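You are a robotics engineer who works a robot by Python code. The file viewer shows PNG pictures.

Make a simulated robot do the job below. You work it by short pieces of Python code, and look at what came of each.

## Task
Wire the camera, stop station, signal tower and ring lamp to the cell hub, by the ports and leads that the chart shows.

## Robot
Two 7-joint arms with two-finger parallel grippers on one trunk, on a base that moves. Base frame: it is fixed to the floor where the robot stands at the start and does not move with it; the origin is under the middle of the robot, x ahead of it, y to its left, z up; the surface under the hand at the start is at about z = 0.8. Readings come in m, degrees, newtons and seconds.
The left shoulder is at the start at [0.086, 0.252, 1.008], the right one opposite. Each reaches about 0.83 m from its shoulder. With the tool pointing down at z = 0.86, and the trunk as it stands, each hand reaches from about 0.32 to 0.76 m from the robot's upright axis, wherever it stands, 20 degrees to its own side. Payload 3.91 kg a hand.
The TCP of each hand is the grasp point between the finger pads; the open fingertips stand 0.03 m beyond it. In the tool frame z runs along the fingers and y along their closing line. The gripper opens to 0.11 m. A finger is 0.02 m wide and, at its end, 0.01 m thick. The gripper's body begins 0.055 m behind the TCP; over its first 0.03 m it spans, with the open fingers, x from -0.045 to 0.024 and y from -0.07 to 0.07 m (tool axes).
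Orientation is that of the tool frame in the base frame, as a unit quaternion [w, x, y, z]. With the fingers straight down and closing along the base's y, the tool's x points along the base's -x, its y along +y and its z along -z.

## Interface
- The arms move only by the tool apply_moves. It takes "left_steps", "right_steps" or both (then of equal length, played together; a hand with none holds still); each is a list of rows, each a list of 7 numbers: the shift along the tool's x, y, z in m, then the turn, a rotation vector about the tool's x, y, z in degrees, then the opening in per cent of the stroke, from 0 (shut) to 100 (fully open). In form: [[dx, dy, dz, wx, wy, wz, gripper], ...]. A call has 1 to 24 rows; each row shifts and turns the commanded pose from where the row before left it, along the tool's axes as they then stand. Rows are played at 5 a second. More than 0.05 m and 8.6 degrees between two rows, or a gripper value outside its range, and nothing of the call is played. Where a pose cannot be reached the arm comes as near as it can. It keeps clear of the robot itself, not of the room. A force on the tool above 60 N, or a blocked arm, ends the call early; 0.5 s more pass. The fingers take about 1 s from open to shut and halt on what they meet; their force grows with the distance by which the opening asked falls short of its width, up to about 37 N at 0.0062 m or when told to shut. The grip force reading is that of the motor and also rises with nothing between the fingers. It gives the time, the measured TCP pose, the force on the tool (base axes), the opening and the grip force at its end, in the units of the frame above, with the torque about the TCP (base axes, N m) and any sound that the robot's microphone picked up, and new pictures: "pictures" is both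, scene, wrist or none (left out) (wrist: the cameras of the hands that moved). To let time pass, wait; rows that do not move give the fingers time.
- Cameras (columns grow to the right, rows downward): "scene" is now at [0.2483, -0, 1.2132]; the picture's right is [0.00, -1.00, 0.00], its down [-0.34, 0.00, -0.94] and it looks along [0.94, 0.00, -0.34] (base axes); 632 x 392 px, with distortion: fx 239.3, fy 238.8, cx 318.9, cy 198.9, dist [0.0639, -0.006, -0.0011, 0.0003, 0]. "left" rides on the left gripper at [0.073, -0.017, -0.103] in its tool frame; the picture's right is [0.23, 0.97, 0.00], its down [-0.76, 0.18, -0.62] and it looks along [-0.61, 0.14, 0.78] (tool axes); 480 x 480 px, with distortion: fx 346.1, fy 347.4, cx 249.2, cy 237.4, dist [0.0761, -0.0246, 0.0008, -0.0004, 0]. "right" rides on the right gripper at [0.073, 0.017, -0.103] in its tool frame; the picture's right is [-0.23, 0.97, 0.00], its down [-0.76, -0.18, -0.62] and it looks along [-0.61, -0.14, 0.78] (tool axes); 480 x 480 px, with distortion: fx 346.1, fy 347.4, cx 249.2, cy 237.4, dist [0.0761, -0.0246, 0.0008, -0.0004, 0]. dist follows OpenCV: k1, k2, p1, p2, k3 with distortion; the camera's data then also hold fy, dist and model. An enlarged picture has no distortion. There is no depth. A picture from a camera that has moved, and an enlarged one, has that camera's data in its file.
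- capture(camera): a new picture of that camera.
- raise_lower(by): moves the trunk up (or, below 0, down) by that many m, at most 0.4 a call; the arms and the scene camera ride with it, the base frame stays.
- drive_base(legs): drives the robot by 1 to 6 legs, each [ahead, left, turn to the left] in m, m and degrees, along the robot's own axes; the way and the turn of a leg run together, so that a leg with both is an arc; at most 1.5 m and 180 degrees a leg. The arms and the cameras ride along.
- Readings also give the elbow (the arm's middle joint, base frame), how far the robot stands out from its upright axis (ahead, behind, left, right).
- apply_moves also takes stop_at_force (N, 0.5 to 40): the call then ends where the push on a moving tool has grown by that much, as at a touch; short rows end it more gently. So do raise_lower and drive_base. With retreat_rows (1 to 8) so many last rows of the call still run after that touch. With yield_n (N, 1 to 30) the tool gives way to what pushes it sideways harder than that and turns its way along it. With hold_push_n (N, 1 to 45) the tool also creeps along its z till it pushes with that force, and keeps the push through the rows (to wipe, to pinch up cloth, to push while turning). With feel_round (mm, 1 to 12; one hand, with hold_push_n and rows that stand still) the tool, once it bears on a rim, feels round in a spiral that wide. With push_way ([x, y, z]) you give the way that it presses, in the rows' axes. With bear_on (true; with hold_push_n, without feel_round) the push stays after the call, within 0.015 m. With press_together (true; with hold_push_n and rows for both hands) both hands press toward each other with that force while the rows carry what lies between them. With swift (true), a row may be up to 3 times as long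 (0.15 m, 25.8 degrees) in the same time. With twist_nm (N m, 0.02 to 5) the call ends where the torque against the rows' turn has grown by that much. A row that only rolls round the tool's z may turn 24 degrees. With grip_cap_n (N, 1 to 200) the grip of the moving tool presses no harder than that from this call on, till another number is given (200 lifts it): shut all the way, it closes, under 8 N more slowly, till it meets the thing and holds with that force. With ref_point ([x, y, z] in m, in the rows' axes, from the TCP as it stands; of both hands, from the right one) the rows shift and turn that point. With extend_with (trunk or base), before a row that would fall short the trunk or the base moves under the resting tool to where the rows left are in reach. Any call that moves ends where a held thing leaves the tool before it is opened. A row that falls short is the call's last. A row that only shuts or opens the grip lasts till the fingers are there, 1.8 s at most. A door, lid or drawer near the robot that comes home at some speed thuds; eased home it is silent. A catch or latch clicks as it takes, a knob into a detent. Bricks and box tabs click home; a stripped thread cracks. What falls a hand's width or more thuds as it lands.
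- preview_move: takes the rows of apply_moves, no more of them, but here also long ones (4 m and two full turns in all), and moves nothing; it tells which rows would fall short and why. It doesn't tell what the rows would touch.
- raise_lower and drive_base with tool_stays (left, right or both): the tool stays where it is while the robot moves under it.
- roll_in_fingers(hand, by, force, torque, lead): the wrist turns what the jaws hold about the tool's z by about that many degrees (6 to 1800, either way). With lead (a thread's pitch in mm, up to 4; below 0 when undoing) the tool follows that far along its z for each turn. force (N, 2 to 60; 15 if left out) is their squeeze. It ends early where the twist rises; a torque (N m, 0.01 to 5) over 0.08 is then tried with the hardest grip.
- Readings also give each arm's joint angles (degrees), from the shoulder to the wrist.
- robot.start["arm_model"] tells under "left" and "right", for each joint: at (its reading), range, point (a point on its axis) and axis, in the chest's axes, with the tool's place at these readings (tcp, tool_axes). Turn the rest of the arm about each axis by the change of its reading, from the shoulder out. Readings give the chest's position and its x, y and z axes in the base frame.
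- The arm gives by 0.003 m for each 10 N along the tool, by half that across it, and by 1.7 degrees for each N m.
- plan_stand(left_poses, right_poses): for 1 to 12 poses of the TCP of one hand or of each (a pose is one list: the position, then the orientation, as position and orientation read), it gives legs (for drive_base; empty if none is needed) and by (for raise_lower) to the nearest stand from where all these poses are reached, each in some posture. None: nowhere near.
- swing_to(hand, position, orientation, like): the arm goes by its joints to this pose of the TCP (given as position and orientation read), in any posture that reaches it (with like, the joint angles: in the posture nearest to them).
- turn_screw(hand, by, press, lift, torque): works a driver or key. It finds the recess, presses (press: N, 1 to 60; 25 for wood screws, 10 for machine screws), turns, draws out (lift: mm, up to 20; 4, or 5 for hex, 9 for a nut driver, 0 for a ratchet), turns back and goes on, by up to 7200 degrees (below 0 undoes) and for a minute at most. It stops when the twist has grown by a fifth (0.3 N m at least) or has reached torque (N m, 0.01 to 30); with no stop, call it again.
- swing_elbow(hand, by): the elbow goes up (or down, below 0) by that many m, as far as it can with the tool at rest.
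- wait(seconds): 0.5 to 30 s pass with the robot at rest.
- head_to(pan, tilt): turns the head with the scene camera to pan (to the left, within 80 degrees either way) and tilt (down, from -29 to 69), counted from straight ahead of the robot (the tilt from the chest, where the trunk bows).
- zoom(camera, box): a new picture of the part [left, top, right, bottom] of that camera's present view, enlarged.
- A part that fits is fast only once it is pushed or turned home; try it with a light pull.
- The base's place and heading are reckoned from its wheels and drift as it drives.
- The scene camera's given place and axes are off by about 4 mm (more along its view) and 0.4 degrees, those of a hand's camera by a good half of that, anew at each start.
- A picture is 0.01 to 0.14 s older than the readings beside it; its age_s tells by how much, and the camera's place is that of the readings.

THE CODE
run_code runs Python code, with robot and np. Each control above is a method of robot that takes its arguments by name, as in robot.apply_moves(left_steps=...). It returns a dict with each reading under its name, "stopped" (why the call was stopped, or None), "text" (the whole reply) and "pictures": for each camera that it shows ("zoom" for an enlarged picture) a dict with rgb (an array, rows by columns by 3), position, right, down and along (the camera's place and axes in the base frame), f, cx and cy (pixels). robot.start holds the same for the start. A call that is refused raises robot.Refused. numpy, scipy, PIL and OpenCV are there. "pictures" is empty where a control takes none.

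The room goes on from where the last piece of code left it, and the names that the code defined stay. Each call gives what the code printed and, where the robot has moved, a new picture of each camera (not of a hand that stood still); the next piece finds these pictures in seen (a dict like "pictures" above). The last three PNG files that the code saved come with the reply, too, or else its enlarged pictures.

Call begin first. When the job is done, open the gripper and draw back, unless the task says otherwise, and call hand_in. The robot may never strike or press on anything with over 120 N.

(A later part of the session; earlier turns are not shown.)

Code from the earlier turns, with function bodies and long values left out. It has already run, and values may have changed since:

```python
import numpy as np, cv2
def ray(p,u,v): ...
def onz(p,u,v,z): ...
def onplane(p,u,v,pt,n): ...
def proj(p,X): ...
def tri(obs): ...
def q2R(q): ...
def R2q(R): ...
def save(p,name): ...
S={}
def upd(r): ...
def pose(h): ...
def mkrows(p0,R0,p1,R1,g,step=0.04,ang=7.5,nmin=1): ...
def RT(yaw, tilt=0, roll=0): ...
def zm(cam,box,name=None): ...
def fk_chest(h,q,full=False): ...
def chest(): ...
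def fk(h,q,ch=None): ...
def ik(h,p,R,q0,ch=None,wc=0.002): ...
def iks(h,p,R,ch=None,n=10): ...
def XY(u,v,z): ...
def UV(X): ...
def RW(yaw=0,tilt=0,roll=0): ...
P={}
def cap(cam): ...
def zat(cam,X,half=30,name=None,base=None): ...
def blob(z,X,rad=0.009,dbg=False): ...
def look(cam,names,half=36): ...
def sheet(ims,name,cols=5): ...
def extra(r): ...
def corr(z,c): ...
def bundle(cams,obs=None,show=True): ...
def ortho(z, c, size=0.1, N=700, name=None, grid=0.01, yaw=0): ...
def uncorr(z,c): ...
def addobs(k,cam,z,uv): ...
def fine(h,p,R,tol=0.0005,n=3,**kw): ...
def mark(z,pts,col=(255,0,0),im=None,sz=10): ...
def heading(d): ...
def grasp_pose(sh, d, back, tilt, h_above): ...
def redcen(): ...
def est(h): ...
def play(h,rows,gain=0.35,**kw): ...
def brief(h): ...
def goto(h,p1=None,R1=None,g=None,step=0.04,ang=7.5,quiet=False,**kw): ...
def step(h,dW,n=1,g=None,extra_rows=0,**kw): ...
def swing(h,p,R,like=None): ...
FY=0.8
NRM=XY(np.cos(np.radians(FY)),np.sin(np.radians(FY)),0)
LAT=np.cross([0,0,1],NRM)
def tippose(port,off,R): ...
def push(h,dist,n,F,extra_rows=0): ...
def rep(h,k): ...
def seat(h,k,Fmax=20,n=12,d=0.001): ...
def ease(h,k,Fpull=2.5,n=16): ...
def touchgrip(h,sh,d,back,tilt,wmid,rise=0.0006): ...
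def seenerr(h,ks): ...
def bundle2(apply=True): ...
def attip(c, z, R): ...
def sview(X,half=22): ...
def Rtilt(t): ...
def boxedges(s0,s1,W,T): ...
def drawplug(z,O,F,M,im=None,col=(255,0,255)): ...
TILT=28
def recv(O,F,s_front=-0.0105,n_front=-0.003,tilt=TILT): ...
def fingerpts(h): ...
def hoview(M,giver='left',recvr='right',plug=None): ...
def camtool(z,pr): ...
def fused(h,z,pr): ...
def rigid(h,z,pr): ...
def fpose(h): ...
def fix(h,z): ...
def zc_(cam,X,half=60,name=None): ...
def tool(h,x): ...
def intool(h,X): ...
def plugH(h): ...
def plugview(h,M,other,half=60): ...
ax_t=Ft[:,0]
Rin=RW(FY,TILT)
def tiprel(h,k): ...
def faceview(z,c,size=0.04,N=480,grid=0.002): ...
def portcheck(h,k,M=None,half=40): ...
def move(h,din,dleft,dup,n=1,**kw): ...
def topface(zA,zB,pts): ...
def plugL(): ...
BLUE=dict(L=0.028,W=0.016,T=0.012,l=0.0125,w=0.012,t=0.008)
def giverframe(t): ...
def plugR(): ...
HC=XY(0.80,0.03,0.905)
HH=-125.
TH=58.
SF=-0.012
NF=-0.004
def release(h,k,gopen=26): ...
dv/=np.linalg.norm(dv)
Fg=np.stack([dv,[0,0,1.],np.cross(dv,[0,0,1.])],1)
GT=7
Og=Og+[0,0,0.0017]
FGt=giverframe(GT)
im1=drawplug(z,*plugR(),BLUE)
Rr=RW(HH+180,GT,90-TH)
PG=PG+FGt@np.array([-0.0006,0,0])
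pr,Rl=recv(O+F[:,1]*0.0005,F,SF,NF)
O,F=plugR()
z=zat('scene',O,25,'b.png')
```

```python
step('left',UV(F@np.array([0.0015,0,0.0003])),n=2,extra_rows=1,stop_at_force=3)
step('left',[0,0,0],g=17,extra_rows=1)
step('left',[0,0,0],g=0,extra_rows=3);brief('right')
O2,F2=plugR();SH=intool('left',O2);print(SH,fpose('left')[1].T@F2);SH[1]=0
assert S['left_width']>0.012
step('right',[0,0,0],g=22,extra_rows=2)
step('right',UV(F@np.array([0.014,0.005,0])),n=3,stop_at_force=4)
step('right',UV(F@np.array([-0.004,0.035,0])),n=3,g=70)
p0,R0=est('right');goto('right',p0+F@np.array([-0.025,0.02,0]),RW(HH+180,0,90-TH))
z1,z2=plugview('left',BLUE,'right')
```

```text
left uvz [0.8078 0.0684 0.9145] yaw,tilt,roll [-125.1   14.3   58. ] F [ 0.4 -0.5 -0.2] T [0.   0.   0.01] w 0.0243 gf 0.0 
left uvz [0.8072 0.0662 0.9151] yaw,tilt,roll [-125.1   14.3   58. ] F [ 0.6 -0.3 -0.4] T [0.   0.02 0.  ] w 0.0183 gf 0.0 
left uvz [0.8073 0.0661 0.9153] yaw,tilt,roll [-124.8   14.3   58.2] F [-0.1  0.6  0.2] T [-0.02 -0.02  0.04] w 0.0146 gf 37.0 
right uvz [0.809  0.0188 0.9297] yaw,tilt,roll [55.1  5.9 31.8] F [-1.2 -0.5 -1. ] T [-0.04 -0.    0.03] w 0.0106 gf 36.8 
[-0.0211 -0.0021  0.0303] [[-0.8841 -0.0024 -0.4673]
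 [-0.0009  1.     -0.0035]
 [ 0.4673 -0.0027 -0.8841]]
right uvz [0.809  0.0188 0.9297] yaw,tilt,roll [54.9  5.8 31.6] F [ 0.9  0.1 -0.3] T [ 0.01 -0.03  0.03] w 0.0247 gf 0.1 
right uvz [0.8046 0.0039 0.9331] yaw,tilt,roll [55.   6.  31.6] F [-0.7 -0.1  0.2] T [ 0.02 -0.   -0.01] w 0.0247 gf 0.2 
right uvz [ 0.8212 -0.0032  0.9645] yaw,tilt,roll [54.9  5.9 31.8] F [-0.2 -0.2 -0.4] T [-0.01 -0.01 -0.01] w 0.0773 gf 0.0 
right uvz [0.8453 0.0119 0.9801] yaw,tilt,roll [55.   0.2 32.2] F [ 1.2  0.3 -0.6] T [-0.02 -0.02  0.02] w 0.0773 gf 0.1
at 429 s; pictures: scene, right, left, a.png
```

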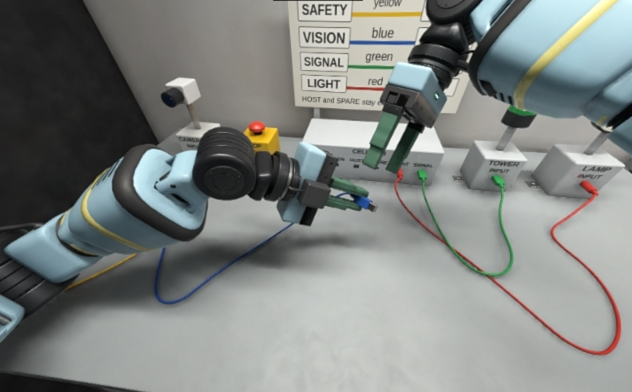

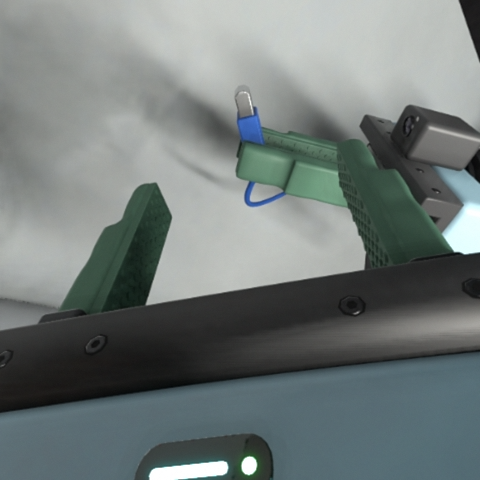

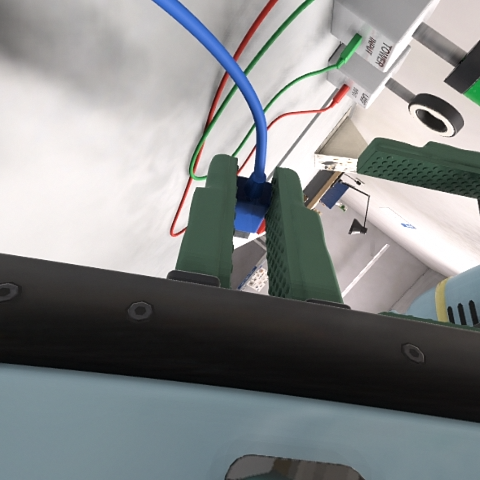

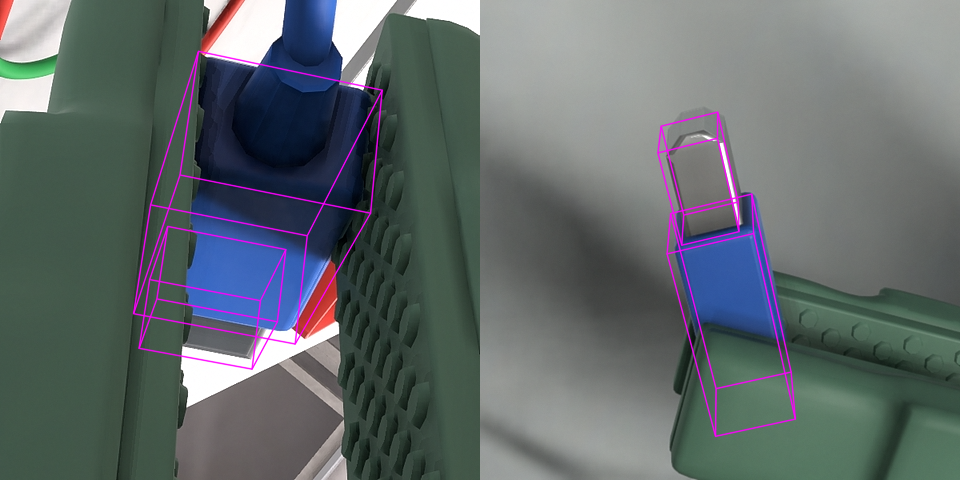

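```python
TIP=SH+ax_t*BLUE['l']
goto('right',XY(0.80,-0.12,0.99),RW(40,10),g=100)
goto('right',XY(0.76,-0.25,0.98),RW(20,15))
goto('left',XY(0.81,0.11,0.905),RW(-60,TILT,20),step=0.015,ang=5)
goto('left',XY(0.86,0.11,0.885),Rin,step=0.015,ang=5)
goto('left',tippose(P['vision'],0.04,Rin),Rin,step=0.015)
goto('left',tippose(P['vision'],0.018,Rin),Rin,step=0.01,stop_at_force=4);rep('left','vision')
e=portcheck('left','vision',BLUE)
```

```text
right uvz [ 0.8001 -0.1218  0.9897] yaw,tilt,roll [40.1  9.9 -0.1] F [ 0.6  0.7 -0.6] T [-0.    0.03  0.  ] w 0.1099 gf 0.0 
right uvz [ 0.7616 -0.2511  0.9797] yaw,tilt,roll [19.7 14.9  0.2] F [-0.  -0.5  0.2] T [ 0.   -0.01  0.  ] w 0.1099 gf 0.1 
left uvz [0.8104 0.1103 0.9056] yaw,tilt,roll [-59.9  26.5  20.1] F [ 0.6 -1.1  0.7] T [0.02 0.02 0.03] w 0.0146 gf 36.8 
left uvz [0.8603 0.1118 0.8867] yaw,tilt,roll [ 1.  28.4 -0.1] F [0.  0.4 0.8] T [-0.01  0.02 -0.02] w 0.0146 gf 37.1 
left uvz [0.9199 0.1039 0.8576] yaw,tilt,roll [ 0.9 27.9  0.1] F [-0.4  0.2 -0.7] T [-0.02 -0.02 -0.04] w 0.0146 gf 36.7 
left uvz [0.9408 0.1061 0.856 ] yaw,tilt,roll [ 0.7 28.   0. ] F [ 0.7 -0.2  0.2] T [-0.01  0.06 -0.02] w 0.0146 gf 37.1 
tip rel (in,left,up) mm [-17.6   0.6  -1.4] F [ 0.7 -0.2  0.2] T [-0.01  0.06 -0.02] w 0.0146
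at 441 s; pictures: scene, right, left, a.png
```

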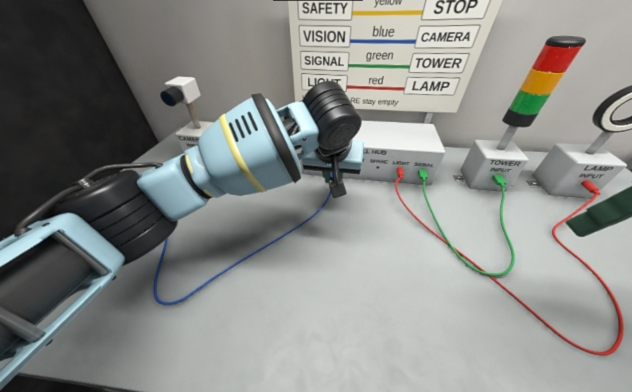

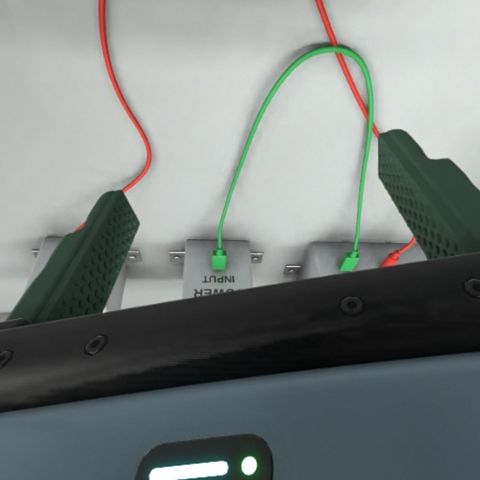

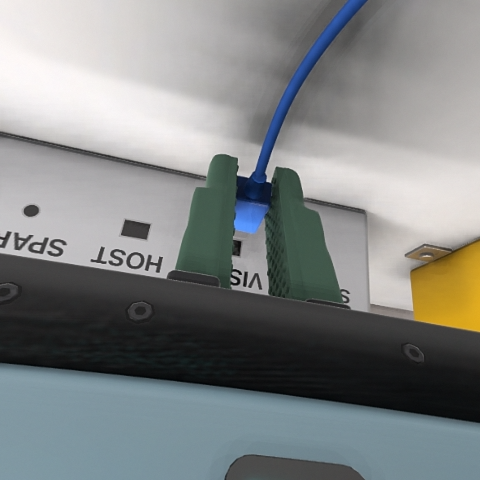

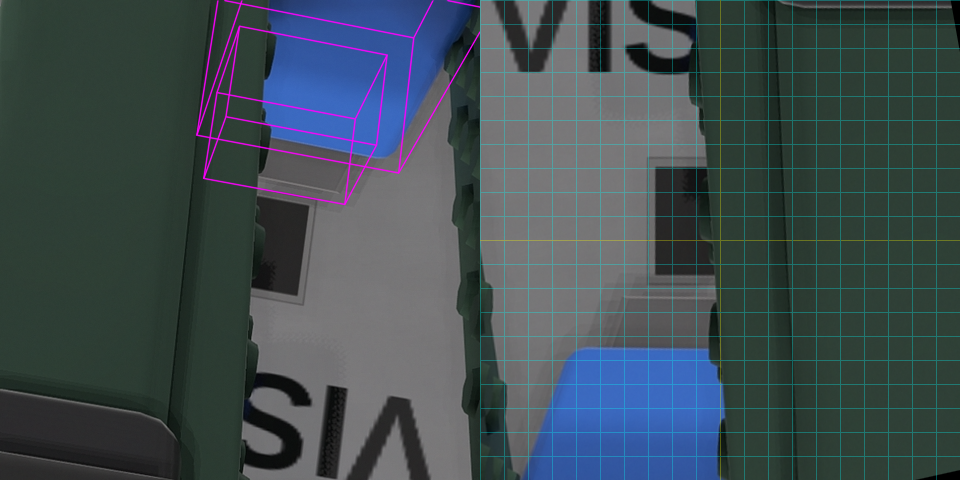

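```python
move('left',12,-1.1,1.5,n=3,extra_rows=1,stop_at_force=4);rep('left','vision')
e=portcheck('left','vision',BLUE)
```

```text
left uvz [0.9531 0.1052 0.8592] yaw,tilt,roll [ 0.7 28.   0. ] F [ 0.  -0.6 -0.1] T [-0.02 -0.02  0.02] w 0.0146 gf 36.7 
tip rel (in,left,up) mm [-6.5 -0.4  1.5] F [ 0.  -0.6 -0.1] T [-0.02 -0.02  0.02] w 0.0146
at 442 s; pictures: scene, left, a.png
```

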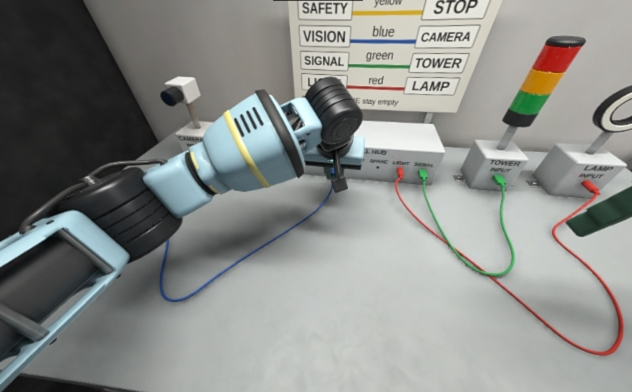

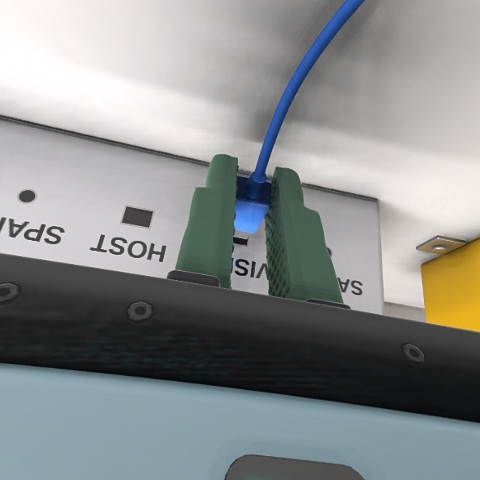

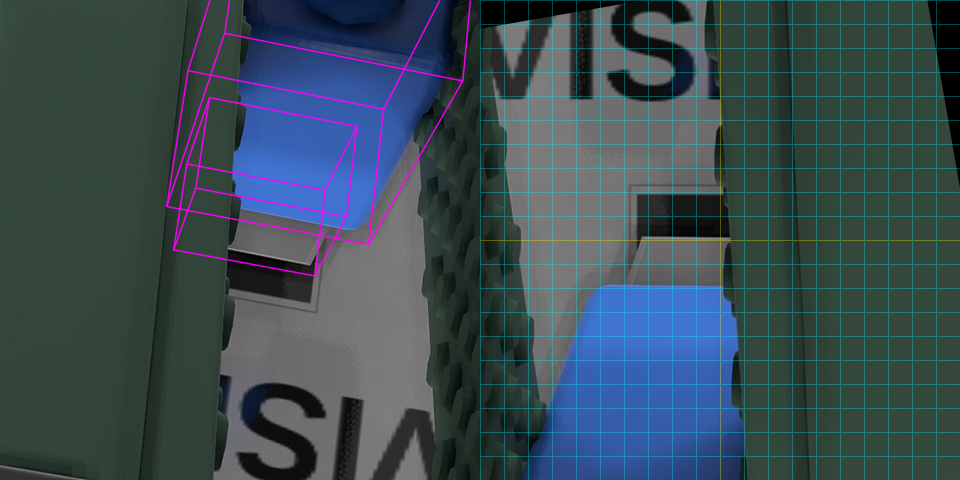

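```python
r=push('left',0.016,23,6);rep('left','vision')
e=portcheck('left','vision',BLUE)
```

```text
!! stopped in row 23 (left hand): the force on the tool changed by as much as was asked; the commanded pose now lies on the row's line, as far along as the tool got
tip rel (in,left,up) mm [5.4 0.2 1.3] F [-1.3  1.2  0.4] T [0.01 0.06 0.  ] w 0.0146
at 447 s; pictures: scene, left, a.png
```

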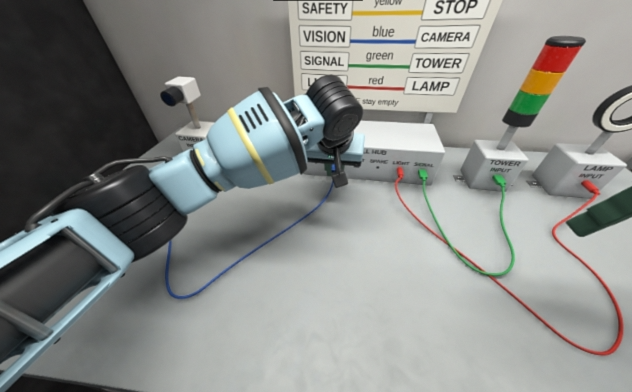

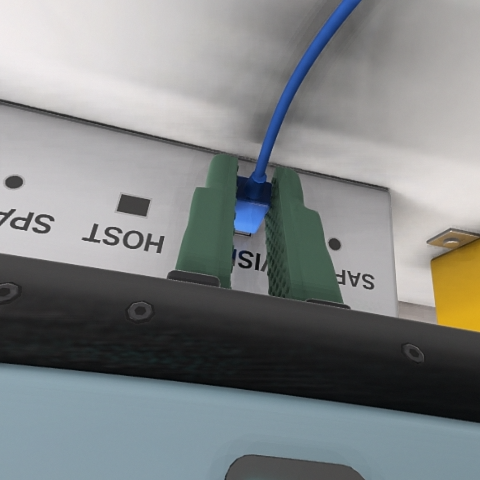

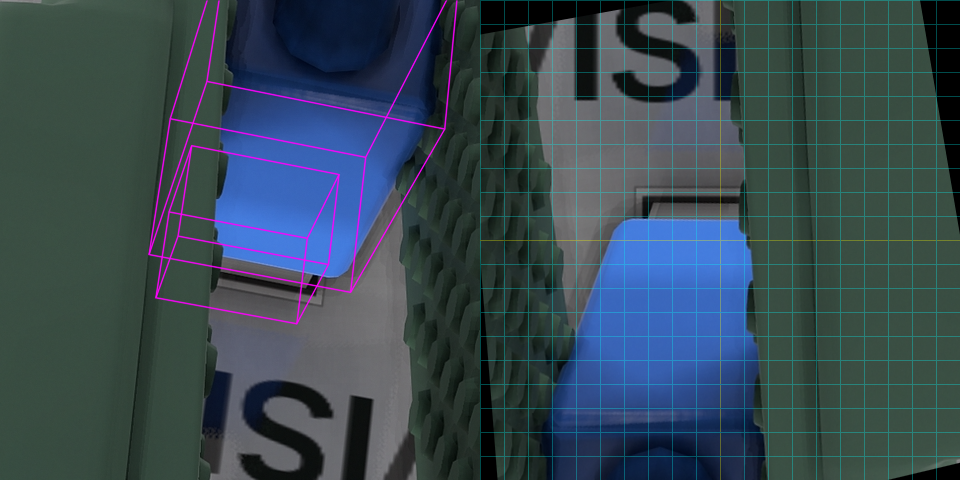

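```python
seat('left','vision',19,n=18)
e=portcheck('left','vision',BLUE)
```

```text
tip rel (in,left,up) mm [5.3 0.1 1.4] F [-3.9 -0.4 -0.7] T [-0.02  0.07  0.02] w 0.0146
tip rel (in,left,up) mm [5.8 0.5 1.6] F [-6.1 -0.1 -0.8] T [0.02 0.1  0.01] w 0.0146
tip rel (in,left,up) mm [ 6.9 -0.8  0.8] F [-8.5  1.7 -0.1] T [0.03 0.14 0.07] w 0.0146
tip rel (in,left,up) mm [ 7.3 -0.8  0.8] F [-10.4   3.2  -0.3] T [0.05 0.25 0.11] w 0.0146
tip rel (in,left,up) mm [ 7.2 -0.8  1.3] F [-10.1   2.2   0.4] T [0.05 0.22 0.07] w 0.0146
tip rel (in,left,up) mm [ 8.  -0.7  1. ] F [-12.4   2.2   0.5] T [0.04 0.22 0.14] w 0.0146
  !! heard: snap
tip rel (in,left,up) mm [10.6 -1.2  1.4] F [-10.2   2.3  -1.4] T [0.04 0.21 0.1 ] w 0.0146
tip rel (in,left,up) mm [11.4 -0.6  0.7] F [-9.1  2.1 -0.6] T [0.03 0.21 0.08] w 0.0146
tip rel (in,left,up) mm [11.8 -0.7  0.4] F [-10.4   2.5  -0.4] T [0.07 0.25 0.08] w 0.0146
tip rel (in,left,up) mm [12.1 -0.9  1.2] F [-13.9   3.6   0.6] T [0.03 0.3  0.06] w 0.0146
tip rel (in,left,up) mm [11.8 -0.8  0.4] F [-17.6   2.4   0.8] T [0.06 0.31 0.15] w 0.0146
tip rel (in,left,up) mm [12.3 -0.5  1.4] F [-20.3   2.8  -1.4] T [0.06 0.36 0.1 ] w 0.0146
at 456 s; pictures: scene, left, a.png
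```

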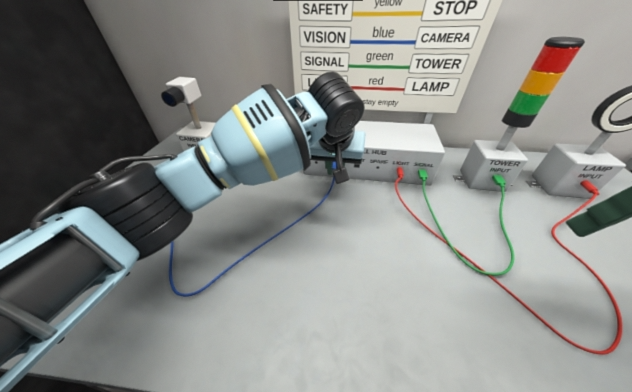

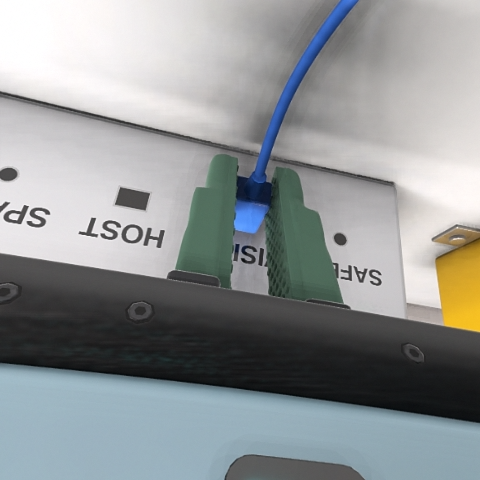

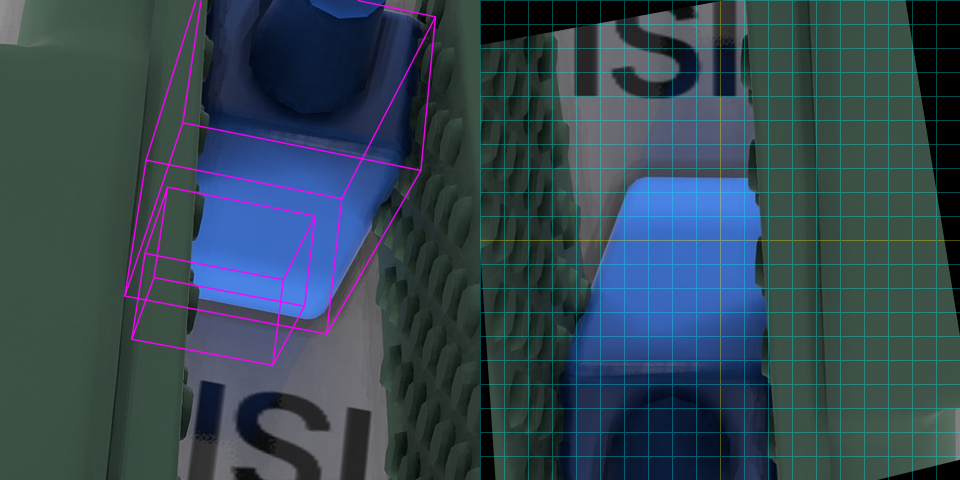

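```python
ease('left','vision',2.0)
release('left','vision',30)
step('left',[-0.03,0,0.012],n=2,g=80)
z=zat('left',P['vision']-NRM*0.015,70,'a.png')
goto('left',XY(0.84,0.22,0.98),RW(0,20))
upd(robot.head_to(pan=50,tilt=42))
sc=cap('scene')
zy=zat('scene',XY(0.60,0.58,0.806),40,'b.png')
```

```text
tip rel (in,left,up) mm [12.5 -0.5  1. ] F [-14.5   3.5  -0.6] T [0.05 0.33 0.08] w 0.0146
tip rel (in,left,up) mm [12.2 -0.7  1.3] F [-11.    1.2  -0.9] T [-0.    0.2   0.06] w 0.0146
tip rel (in,left,up) mm [11.4 -0.3  1.2] F [-3.3  0.4 -0.7] T [0.01 0.12 0.03] w 0.0146
tip rel (in,left,up) mm [12.  -0.3  1.8] F [0.1 0.8 0.2] T [0.01 0.08 0.02] w 0.0146
tip rel (in,left,up) mm [12.4 -1.   0.9] F [ 3.8  0.8 -0.6] T [-0.   -0.02  0.01] w 0.0146
left uvz [0.9712 0.1051 0.859 ] yaw,tilt,roll [ 0.8 28.  -0. ] F [-0.1  1.5  0.4] T [-0.01  0.02  0.03] w 0.0146 gf 37.0 
left uvz [0.9711 0.1052 0.859 ] yaw,tilt,roll [ 0.7 28.1  0. ] F [ 0.9 -1.2  0.3] T [ 0.02  0.02 -0.09] w 0.0146 gf 37.4 
left uvz [0.9714 0.1063 0.859 ] yaw,tilt,roll [ 0.7 28.1  0. ] F [ 0.2 -0.2  0.6] T [-0.01  0.01 -0.01] w 0.0328 gf 0.1 
left uvz [0.9437 0.1067 0.8873] yaw,tilt,roll [ 0.7 28.1 -0.1] F [ 0.3 -0.2  0.5] T [-0.01 -0.   -0.01] w 0.0328 gf 0.1 
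left uvz [0.914  0.1072 0.8995] yaw,tilt,roll [ 0.7 28.2 -0.2] F [0.  0.2 0.1] T [ 0.05 -0.01 -0.01] w 0.0877 gf 0.0 
left uvz [0.8395 0.2177 0.9824] yaw,tilt,roll [ 0.  20.1 -0. ] F [-0.4  0.5 -0.6] T [-0.02  0.    0.01] w 0.0877 gf 0.1
at 467 s; pictures: scene, left, a.png, b.png
```

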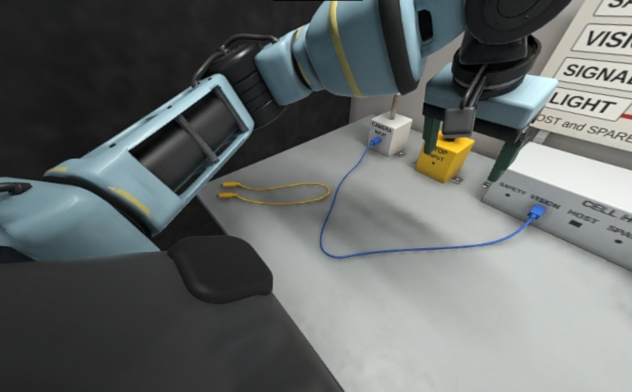

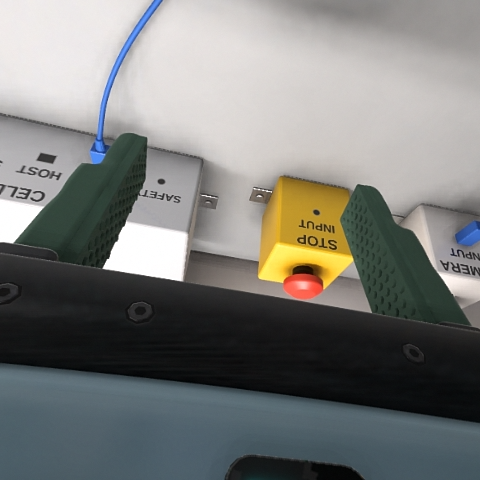

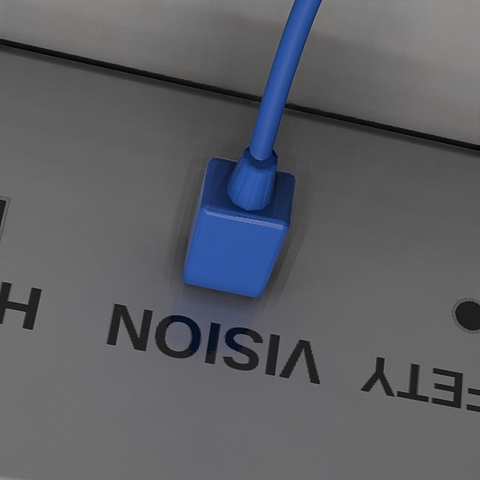

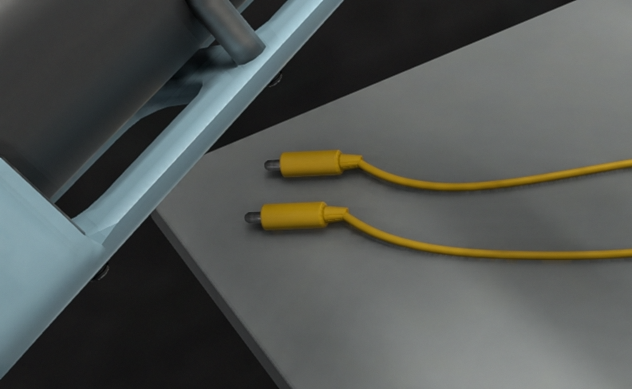

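```python
YP={}
for nm,(t,rr) in dict(y1=((281,165),(340,162)),y2=((262,217),(325,214))).items():
    a=onz(zy,*t,0.811);b=onz(zy,*rr,0.811);print(nm,UV(a),UV(b),heading(a-b),np.linalg.norm(a-b));YP[nm]=(a,(a-b)/np.linalg.norm(a-b))
print(UV(onz(zy,205,155,0.804)),UV(onz(zy,575,0,0.804)),UV(onz(zy,292,388,0.804)))
for nm in YP:
    p,R=grasp_pose(YP[nm][0],YP[nm][1],0.0225,25,0.003)
    print(nm,UV(p))
    for o in iks('left',p,R,n=14):
        pts=fk('left',o[0])[2];print('   ',o[0].round(0),round(o[2]),'elbow',UV(o[3]).round(2),'wrist',UV(pts[5]).round(2))
print(S['left_joint angles'])
```

```text
y1 [0.5983 0.6057 0.811 ] [0.6217 0.589  0.811 ] 144.3796745725747 0.028720631053199514
y2 [0.575  0.5742 0.811 ] [0.5985 0.557  0.811 ] 143.84771295069706 0.02915209512031829
[0.5746 0.6481 0.804 ] [0.8044 0.6521 0.804 ] [0.5419 0.4726 0.804 ]
y1 [0.6196 0.5905 0.8319]
    [ 24. 120. -12. 112. -76.  82. -17.] 27 elbow [0.42 0.59 1.16] wrist [0.68 0.54 1.  ]
    [ 22. 125. -14. 112. 107. -77. 162.] 10 elbow [0.43 0.58 1.18] wrist [0.68 0.54 1.  ]
    [111. -14.  75. 112. -99. -89.  48.] 9 elbow [0.68 0.25 0.92] wrist [0.68 0.54 1.  ]
    [ 132.  -16.   96.  112. -114.  -68.   54.] 7 elbow [0.68 0.24 1.03] wrist [0.68 0.54 1.  ]
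    [ 125.  -16.   89.  112.   71.   75. -129.] 7 elbow [0.69 0.24 1.  ] wrist [0.69 0.54 1.  ]
    [ 29. 108.  -7. 112.  96. -95. 165.] 7 elbow [0.4  0.62 1.1 ] wrist [0.68 0.54 1.  ]
y2 [0.596  0.5588 0.8319]
    [ 29. 121. -14. 121. -77.  82. -11.] 23 elbow [0.41 0.59 1.16] wrist [0.66 0.51 1.  ]
    [103. -17.  68. 121. -96. -95.  43.] 6 elbow [0.66 0.23 0.89] wrist [0.66 0.51 1.  ]
    [ 108.  -19.   72.  121.   81.   91. -136.] 4 elbow [0.67 0.22 0.91] wrist [0.66 0.51 1.  ]
    [ 27. 124. -15. 121. 105. -78. 168.] 4 elbow [0.41 0.58 1.18] wrist [0.66 0.51 1.  ]
    [ 134.  -21.   98.  121. -114.  -65.   51.] 2 elbow [0.67 0.21 1.05] wrist [0.66 0.51 1.  ]
    [  51.   97.  -19.  121.   90. -108.  172.] 0 elbow [0.38 0.63 1.04] wrist [0.66 0.51 1.  ]
[132.5, 35.9, -71.4, 100.9, 81.5, -102.6, 62.7]
at 467 s; pictures: none, as the robot has not moved
```

```python
upd(robot.head_to(pan=35,tilt=40))
sh,d=YP['y1'];yc=sh-d*0.014
Rg=RW(heading(d)-180,0)
print(ik('left',attip(yc,0.803,Rg),Rg,np.array(S['left_joint angles'])))
p0,R0=est('left')
goto('left',XY(0.72,0.45,0.95),RW(-20,8),g=60);print(UV(S['left_elbow']),S['left_joint angles'])
goto('left',XY(0.63,0.56,0.90),RW(-90,5));print(UV(S['left_elbow']),S['left_joint angles'])
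zA=zc_('left',XY(0.598,0.582,0.806),90)
goto('left',attip(yc,0.845,Rg),Rg,g=26);print(UV(S['left_elbow']),S['left_joint angles'])
zB=zc_('left',XY(0.598,0.582,0.806),90)
save(np.hstack([zA['rgb'],zB['rgb']]),'a.png')
```

```text
(array([ 73.3565, 112.2477, -48.6671, 116.0582, 102.2737, -74.8054, -26.2318]), np.float64(3.3009752755870795e-05), np.float64(27.941807826685732))
left uvz [0.719  0.4509 0.9494] yaw,tilt,roll [-20.2   8.1  -0.2] F [-0.4 -0.6  1. ] T [-0.03  0.01 -0.01] w 0.0657 gf 0.0 
[0.4613 0.6166 1.0145] [126.1, 77.3, -65.2, 114.7, 98.6, -105.2, 19.1]
left uvz [0.6302 0.559  0.9008] yaw,tilt,roll [-90.1   4.9  -0.2] F [0.3 0.3 0.7] T [-0.01  0.03  0.03] w 0.0657 gf 0.0 
[0.3335 0.6357 1.0225] [114.3, 99.4, -65.3, 114.6, 102.3, -100.4, -72.5]
left uvz [0.6099 0.5974 0.8756] yaw,tilt,roll [-35.4  -0.2   0.1] F [0.3 0.3 0.7] T [-0.01  0.03 -0.03] w 0.0287 gf 0.1 
[0.3041 0.6309 1.0248] [115.9, 104.3, -72.6, 115.2, 95.6, -96.8, -23.5]
at 474 s; pictures: scene, left, a.png
```

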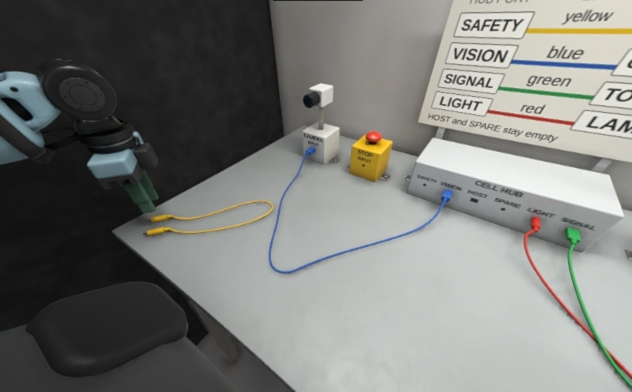

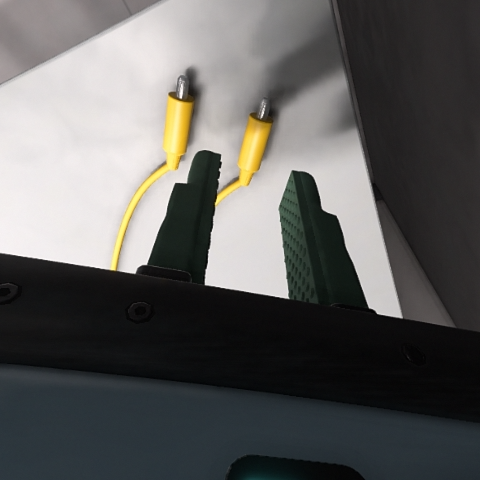

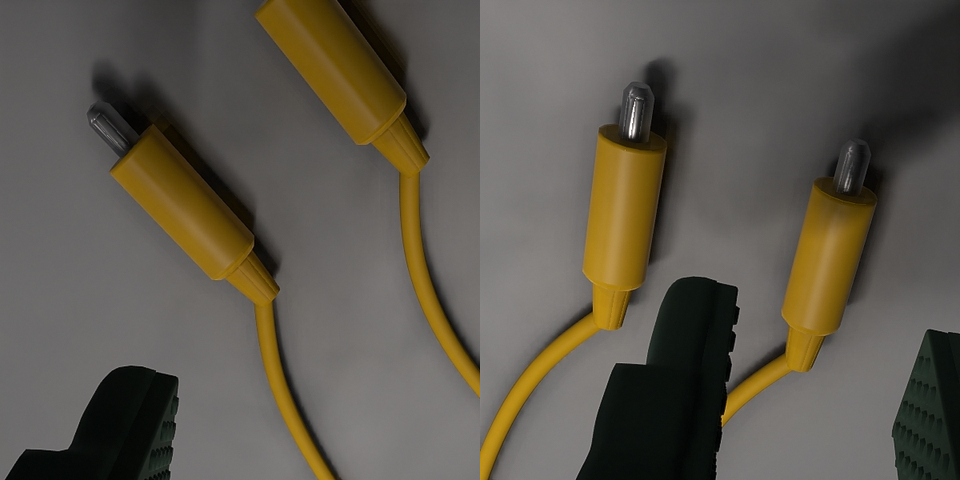

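```python
print(tri([(zA,133,148),(zB,153,136)]),tri([(zA,233,257),(zB,133,277)]))
ZY=0.8058
a=onz(zB,365,192,ZY);b=onz(zB,331,321,ZY);print(UV(a),UV(b),heading(a-b),np.linalg.norm(a-b))
d=(a-b)/np.linalg.norm(a-b);yc=(a+b)/2;Rg=RW(heading(d)-180,0)
def topgrip(h,yc,Rg):
    goto(h,attip(yc,0.825,Rg),Rg,g=26)
    goto(h,attip(yc,0.807,Rg),Rg,step=0.006,stop_at_force=3)
    assert not S['stopped']
    r=step(h,[0,0,-0.010],n=12,stop_at_force=2.5);print(UV(tool(h,[0,0,0.03])))
    assert tool(h,[0,0,0.03])[2]<0.8035
    step(h,[0,0,0.001],extra_rows=1)
    step(h,[0,0,0],g=14,extra_rows=1)
    step(h,[0,0,0],g=0,extra_rows=3)
topgrip('left',yc,Rg)
z=zm('left',[190,100,310,220],'a.png')
assert S['left_width']>0.008
step('left',[0.01,-0.005,0.06],n=4)
goto('left',XY(0.72,0.50,0.92),RW(-75,0),step=0.015,ang=5)
goto('left',XY(0.82,0.37,0.92),RW(-120,0),step=0.015,ang=5)
goto('left',XY(0.865,0.27,0.89),RW(-165,0),step=0.015,ang=5)
print(S['left_joint angles'])
```

```text
(array([0.7398, 0.339 , 0.8036]), [0.0002, 0.0002]) (array([0.7547, 0.3167, 0.8061]), [0.0002, 0.0002])
[0.5996 0.6071 0.8058] [0.6217 0.5912 0.8058] 144.311495924704 0.027235720862091885
left uvz [0.6107 0.5997 0.8558] yaw,tilt,roll [-35.6  -0.3  -0.2] F [-0.5  0.2  0.1] T [-0.04  0.02 -0.01] w 0.0287 gf 0.0 
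left uvz [0.6099 0.5988 0.8374] yaw,tilt,roll [-35.6  -0.2  -0.1] F [0.3 0.2 0.8] T [-0.   -0.02  0.04] w 0.0287 gf 0.1 
  !! stopped in row 12 (left hand): the force on the tool changed by as much as was asked; the commanded pose now lies on the row's line, as far along as the tool got
left uvz [0.6101 0.5998 0.8303] yaw,tilt,roll [-35.6  -0.3  -0.2] F [-1.  -0.5  0.5] T [ 0.02  0.02 -0.01] w 0.0287 gf 0.1 stopped in row 12 (left hand): the force on the tool changed by as much as was asked; the commanded pose now lies on the row's line, as far along as the tool got
[0.6105 0.6    0.8001]
left uvz [0.61   0.5999 0.8303] yaw,tilt,roll [-35.6  -0.3  -0.2] F [ 0.7  0.1 -0.3] T [-0.04 -0.05  0.  ] w 0.0287 gf 0.1 
left uvz [0.6098 0.6    0.8308] yaw,tilt,roll [-35.6  -0.3  -0.2] F [0.3 0.5 0.2] T [-0.02 -0.02  0.  ] w 0.0156 gf 0.1 
left uvz [0.6098 0.6001 0.8309] yaw,tilt,roll [-35.6  -0.3  -0.2] F [-0.8  0.4  0.3] T [-0.02  0.    0.03] w 0.0111 gf 36.8 
left uvz [0.6195 0.5963 0.8927] yaw,tilt,roll [-35.6  -0.2  -0.1] F [ 0.1  0.4 -0.8] T [-0.02  0.    0.02] w 0.0111 gf 37.0 
left uvz [0.72   0.4989 0.9204] yaw,tilt,roll [-74.9  -0.    0.6] F [-0.5  0.4  0.9] T [0.   0.02 0.01] w 0.0111 gf 36.7 
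left uvz [0.8192 0.3686 0.921 ] yaw,tilt,roll [-119.9    0.1    0.1] F [0.4 0.4 0. ] T [ 0.04 -0.02 -0.02] w 0.0111 gf 36.9 
left uvz [0.8659 0.269  0.8901] yaw,tilt,roll [-165.3    0.1   -0.1] F [ 0.7 -0.6 -0.2] T [-0.    0.03  0.03] w 0.0111 gf 37.1 
[125.6, 36.2, -76.8, 84.3, 88.8, -103.2, -117.0]
at 491 s; pictures: scene, left, a.png
```

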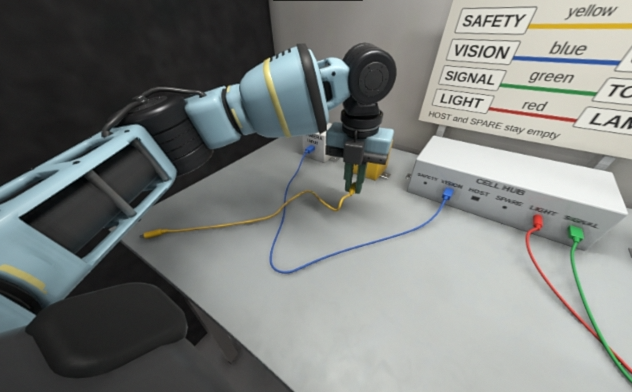

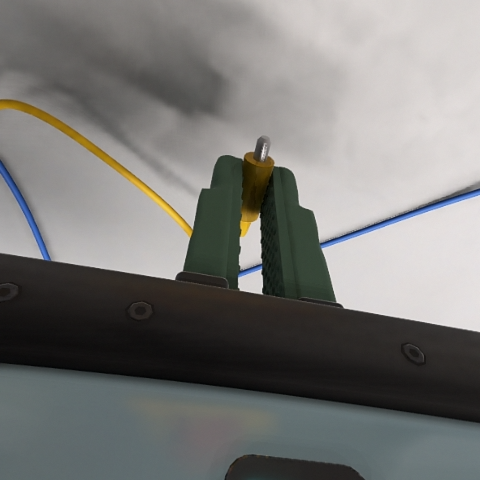

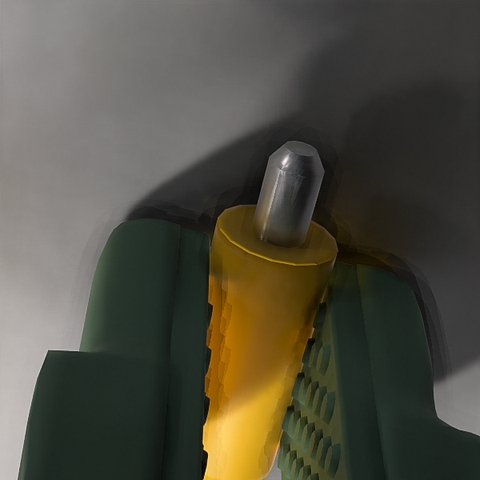

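```python
def setdown(h,u,v,yaw):
    R=RW(yaw,0)
    goto(h,attip(XY(u,v,0),0.83,R),R,step=0.015,ang=5)
    goto(h,attip(XY(u,v,0),0.807,R),R,step=0.006,stop_at_force=3)
    step(h,[0,0,-0.009],n=11,stop_at_force=2.5)
    print(UV(tool(h,[0,0,0.03])))
    step(h,[0,0,0.0005],g=14,extra_rows=1)
    step(h,[0,0,0],g=30,extra_rows=2)
    step(h,[0,0,0.05],n=4)
setdown('left',0.86,0.25,-175)
goto('left',XY(0.86,0.25,0.89),RW(-90,0),g=70)
zA=zc_('left',XY(0.86,0.25,0.806),80)
goto('left',XY(0.85,0.255,0.885),RW(-5,15),g=50)
zB=zc_('left',XY(0.86,0.25,0.806),80)
save(np.hstack([zA['rgb'],zB['rgb']]),'a.png')
```

```text
left uvz [0.861  0.251  0.8613] yaw,tilt,roll [-174.8    0.1   -0.1] F [ 0.2 -0.   0. ] T [-0.01 -0.03  0.03] w 0.0111 gf 36.9 
left uvz [0.8601 0.2499 0.8364] yaw,tilt,roll [-175.3   -0.2    0.3] F [ 1.5  0.1 -0.6] T [-0.   -0.02  0.  ] w 0.0111 gf 36.4 
  !! stopped in row 11 (left hand): the force on the tool changed by as much as was asked; the commanded pose now lies on the row's line, as far along as the tool got
left uvz [0.8588 0.25   0.8301] yaw,tilt,roll [-175.2   -0.2    0.3] F [1.2 1.  0.9] T [-0.01  0.04  0.03] w 0.0105 gf 36.9 stopped in row 11 (left hand): the force on the tool changed by as much as was asked; the commanded pose now lies on the row's line, as far along as the tool got
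[0.8587 0.2491 0.8007]
left uvz [0.8587 0.2499 0.8301] yaw,tilt,roll [-175.2   -0.2    0.3] F [ 0.4 -0.1 -0.2] T [ 0.01  0.03 -0.03] w 0.0158 gf 0.0 
left uvz [0.8588 0.25   0.8301] yaw,tilt,roll [-175.2   -0.2    0.3] F [-0.7  0.2 -0.6] T [ 0.    0.02 -0.03] w 0.0324 gf 0.1 
left uvz [0.8595 0.2492 0.8809] yaw,tilt,roll [-175.3   -0.2    0.3] F [-0.5 -0.8  0.2] T [-0.01  0.04  0.04] w 0.0324 gf 0.1 
left uvz [0.8596 0.2505 0.8909] yaw,tilt,roll [-89.7  -0.    0.2] F [-0.3 -0.2 -0.1] T [ 0.    0.   -0.02] w 0.0775 gf 0.0 
left uvz [0.8518 0.2548 0.8851] yaw,tilt,roll [-4.7 15.   0.2] F [-0.3 -1.2  0.1] T [ 0.05 -0.02 -0.03] w 0.0556 gf 0.0
at 504 s; pictures: scene, left, a.png
```

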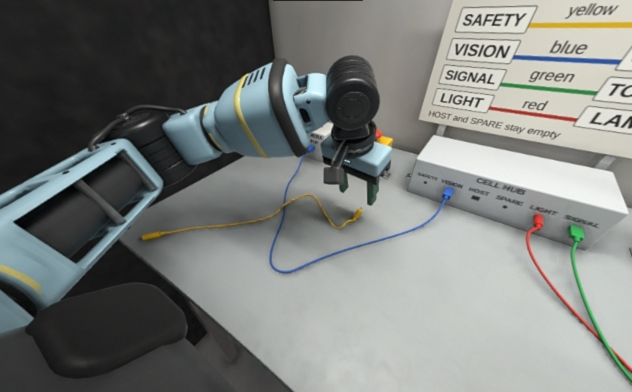

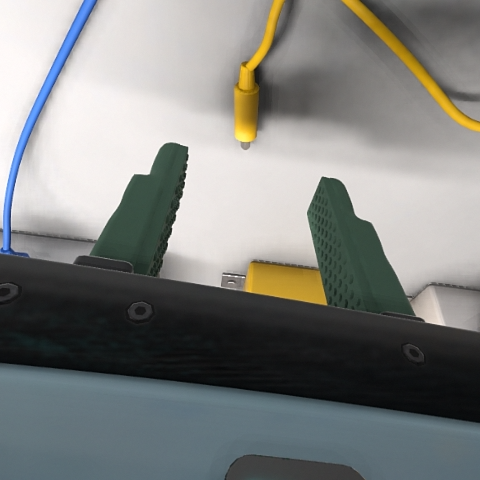

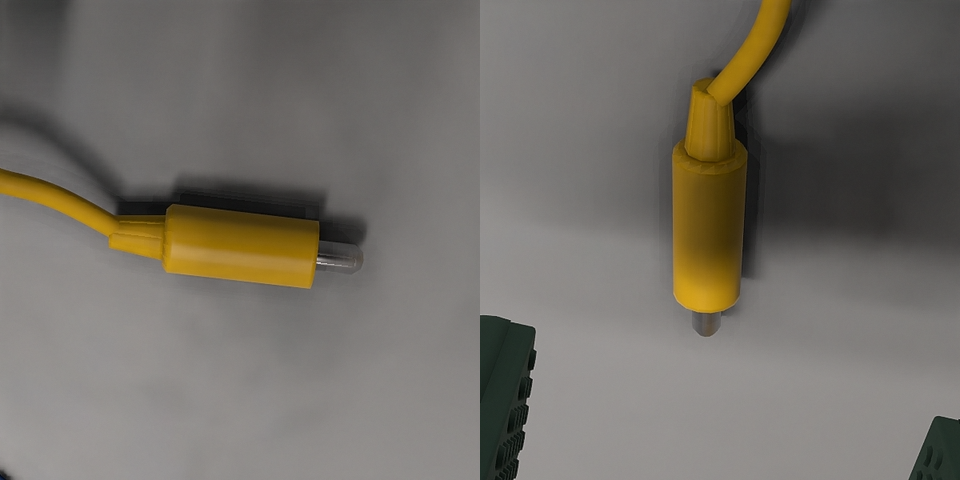

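```python
tp,e1=tri([(zA,349,259),(zB,226,321)]);rr,e2=tri([(zA,167,238),(zB,230,155)]);sh,e3=tri([(zA,314,255),(zB,227,294)])
print(UV(tp),e1,UV(sh),e3,UV(rr),e2,heading(tp-rr),np.linalg.norm(sh-rr))
ZY=(tp[2]+rr[2]+sh[2])/3
rr=onz(zB,230,155,ZY);tp=onz(zB,226,321,ZY);d=tp-rr;print(np.linalg.norm(d));d/=np.linalg.norm(d);print(heading(d),ZY)
sh=rr+d*0.0275
p,R=grasp_pose(sh,d,0.0235,25,0.03);goto('left',p,R,g=26)
ok=touchgrip('left',sh,d,0.0235,25,14)
za=fix('left',zm('left',[210,140,290,220],'a.png'))
z=zat('scene',sh,22,'b.png')
```

```text
[0.88   0.2504 0.8055] [0.0, 0.0] [0.8733 0.2498 0.8062] [0.0001, 0.0001] [0.8459 0.2468 0.8068] [0.0002, 0.0002] 6.1458750344576885 0.027544372643119354
0.03323556265206001
6.541197506101671 0.8061369627771664
left uvz [0.8469 0.2439 0.8592] yaw,tilt,roll [ 6.6 24.9 -0. ] F [-0.4  0.1 -0.8] T [-0.   -0.02  0.01] w 0.0283 gf 0.0 
left uvz [0.8459 0.247  0.8384] yaw,tilt,roll [ 6.4 25.  -0.1] F [-0.8 -0.3 -0.7] T [ 0.06 -0.02 -0.02] w 0.0283 gf 0.1 
  !! stopped in row 9 (left hand): the force on the tool changed by as much as was asked; the commanded pose now lies on the row's line, as far along as the tool got
left uvz [0.8471 0.2473 0.8322] yaw,tilt,roll [ 6.3 25.  -0.2] F [0.3 0.5 0.8] T [0.   0.02 0.  ] w 0.0283 gf 0.2 stopped in row 9 (left hand): the force on the tool changed by as much as was asked; the commanded pose now lies on the row's line, as far along as the tool got
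corner [0.8512 0.2478 0.8005]
left uvz [0.8471 0.2473 0.8322] yaw,tilt,roll [ 6.3 25.  -0.2] F [0.3 0.  0.2] T [-0.02  0.02 -0.02] w 0.0283 gf 0.0 
left uvz [0.8471 0.2473 0.8322] yaw,tilt,roll [ 6.3 25.  -0.2] F [ 1.  -0.7 -0.4] T [0.01 0.05 0.05] w 0.0155 gf 0.1 
left uvz [0.8472 0.2473 0.8322] yaw,tilt,roll [ 6.3 25.  -0.2] F [ 0.3 -0.3  0.3] T [ 0.05 -0.    0.01] w 0.0108 gf 37.0
at 510 s; pictures: scene, left, a.png, b.png
```

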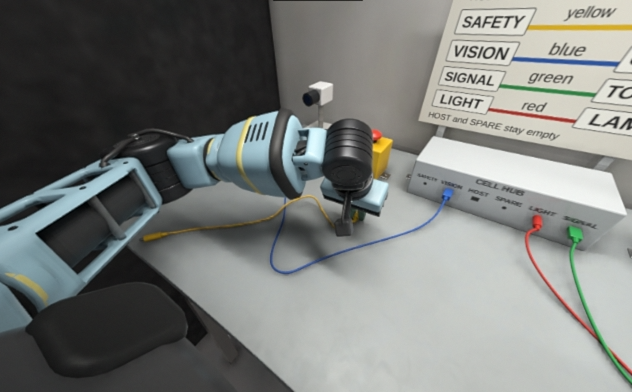

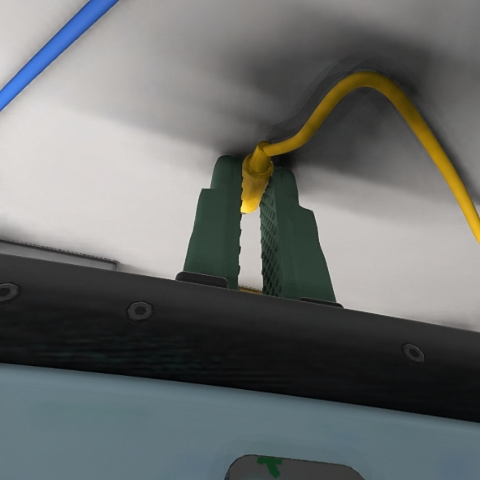

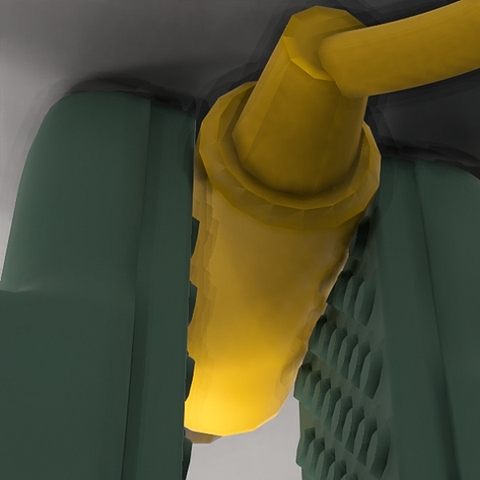

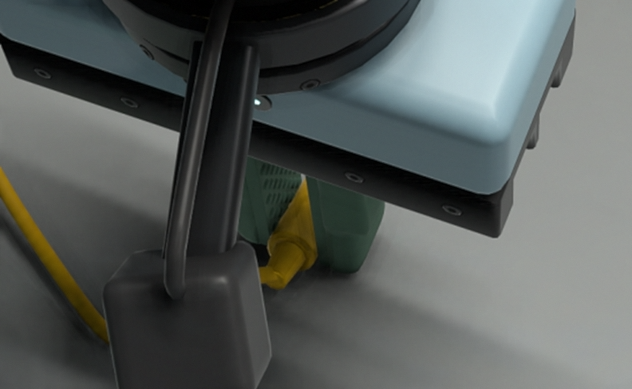

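```python
TILT=25;Ft=Rtilt(25).T;ax_t=Ft[:,0];Rin=RW(FY,25)
rear_t=intool('left',onz(za,290,157,ZY));print(rear_t);rear_t[1]=0
SH=rear_t+ax_t*0.0275;TIP=SH+ax_t*0.0095
def drawround(z,h):
    O,F=plugH(h);im=z['rgb'].copy();t=np.linspace(0,2*np.pi,25)
    for s,r_ in((-0.0275,0.0062),(0,0.0062),(0.008,0.0026)):
        uv=proj(z,O+np.stack([t*0+s,r_*np.cos(t),r_*np.sin(t)],1)@F.T)
        cv2.polylines(im,[np.round(uv*16).astype(np.int32)],True,(255,0,255),1,cv2.LINE_AA,4)
    return im
im0=drawround(za,'left')
step('left',[0,0,0.045],n=3)
goto('left',XY(0.89,0.165,0.88),Rin,step=0.015)
z=fix('left',zm('left',[210,140,290,220]));save(np.hstack([im0,drawround(z,'left')]),'b.png')
goto('left',tippose(P['safety'],0.035,Rin)-LAT*0.005,Rin,step=0.015)
goto('left',tippose(P['safety'],0.014,Rin)-LAT*0.005,Rin,step=0.01,stop_at_force=4);rep('left','safety')
e=portcheck('left','safety')
```

```text
[ 0.0118 -0.0002  0.023 ]
left uvz [0.8458 0.2462 0.8774] yaw,tilt,roll [ 6.3 25.  -0.2] F [-0.6  0.2  0.2] T [-0.01  0.01 -0.02] w 0.0108 gf 37.2 
left uvz [0.8893 0.1657 0.8782] yaw,tilt,roll [ 1.1 24.9  0.2] F [1.5 0.9 0.2] T [-0.01 -0.   -0.04] w 0.0106 gf 36.5 
left uvz [0.9338 0.1506 0.8657] yaw,tilt,roll [ 0.8 24.8  0.3] F [-0.  -0.5  0.1] T [ 0.01  0.01 -0.03] w 0.0106 gf 36.9 
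left uvz [0.9551 0.1508 0.8675] yaw,tilt,roll [ 0.6 25.  -0.2] F [ 0.2  0.6 -0.3] T [-0.02  0.02  0.01] w 0.0106 gf 37.5 
tip rel (in,left,up) mm [-13.5  -5.    1.1] F [ 0.2  0.6 -0.3] T [-0.02  0.02  0.01] w 0.0106
at 516 s; pictures: scene, left, b.png, a.png
```

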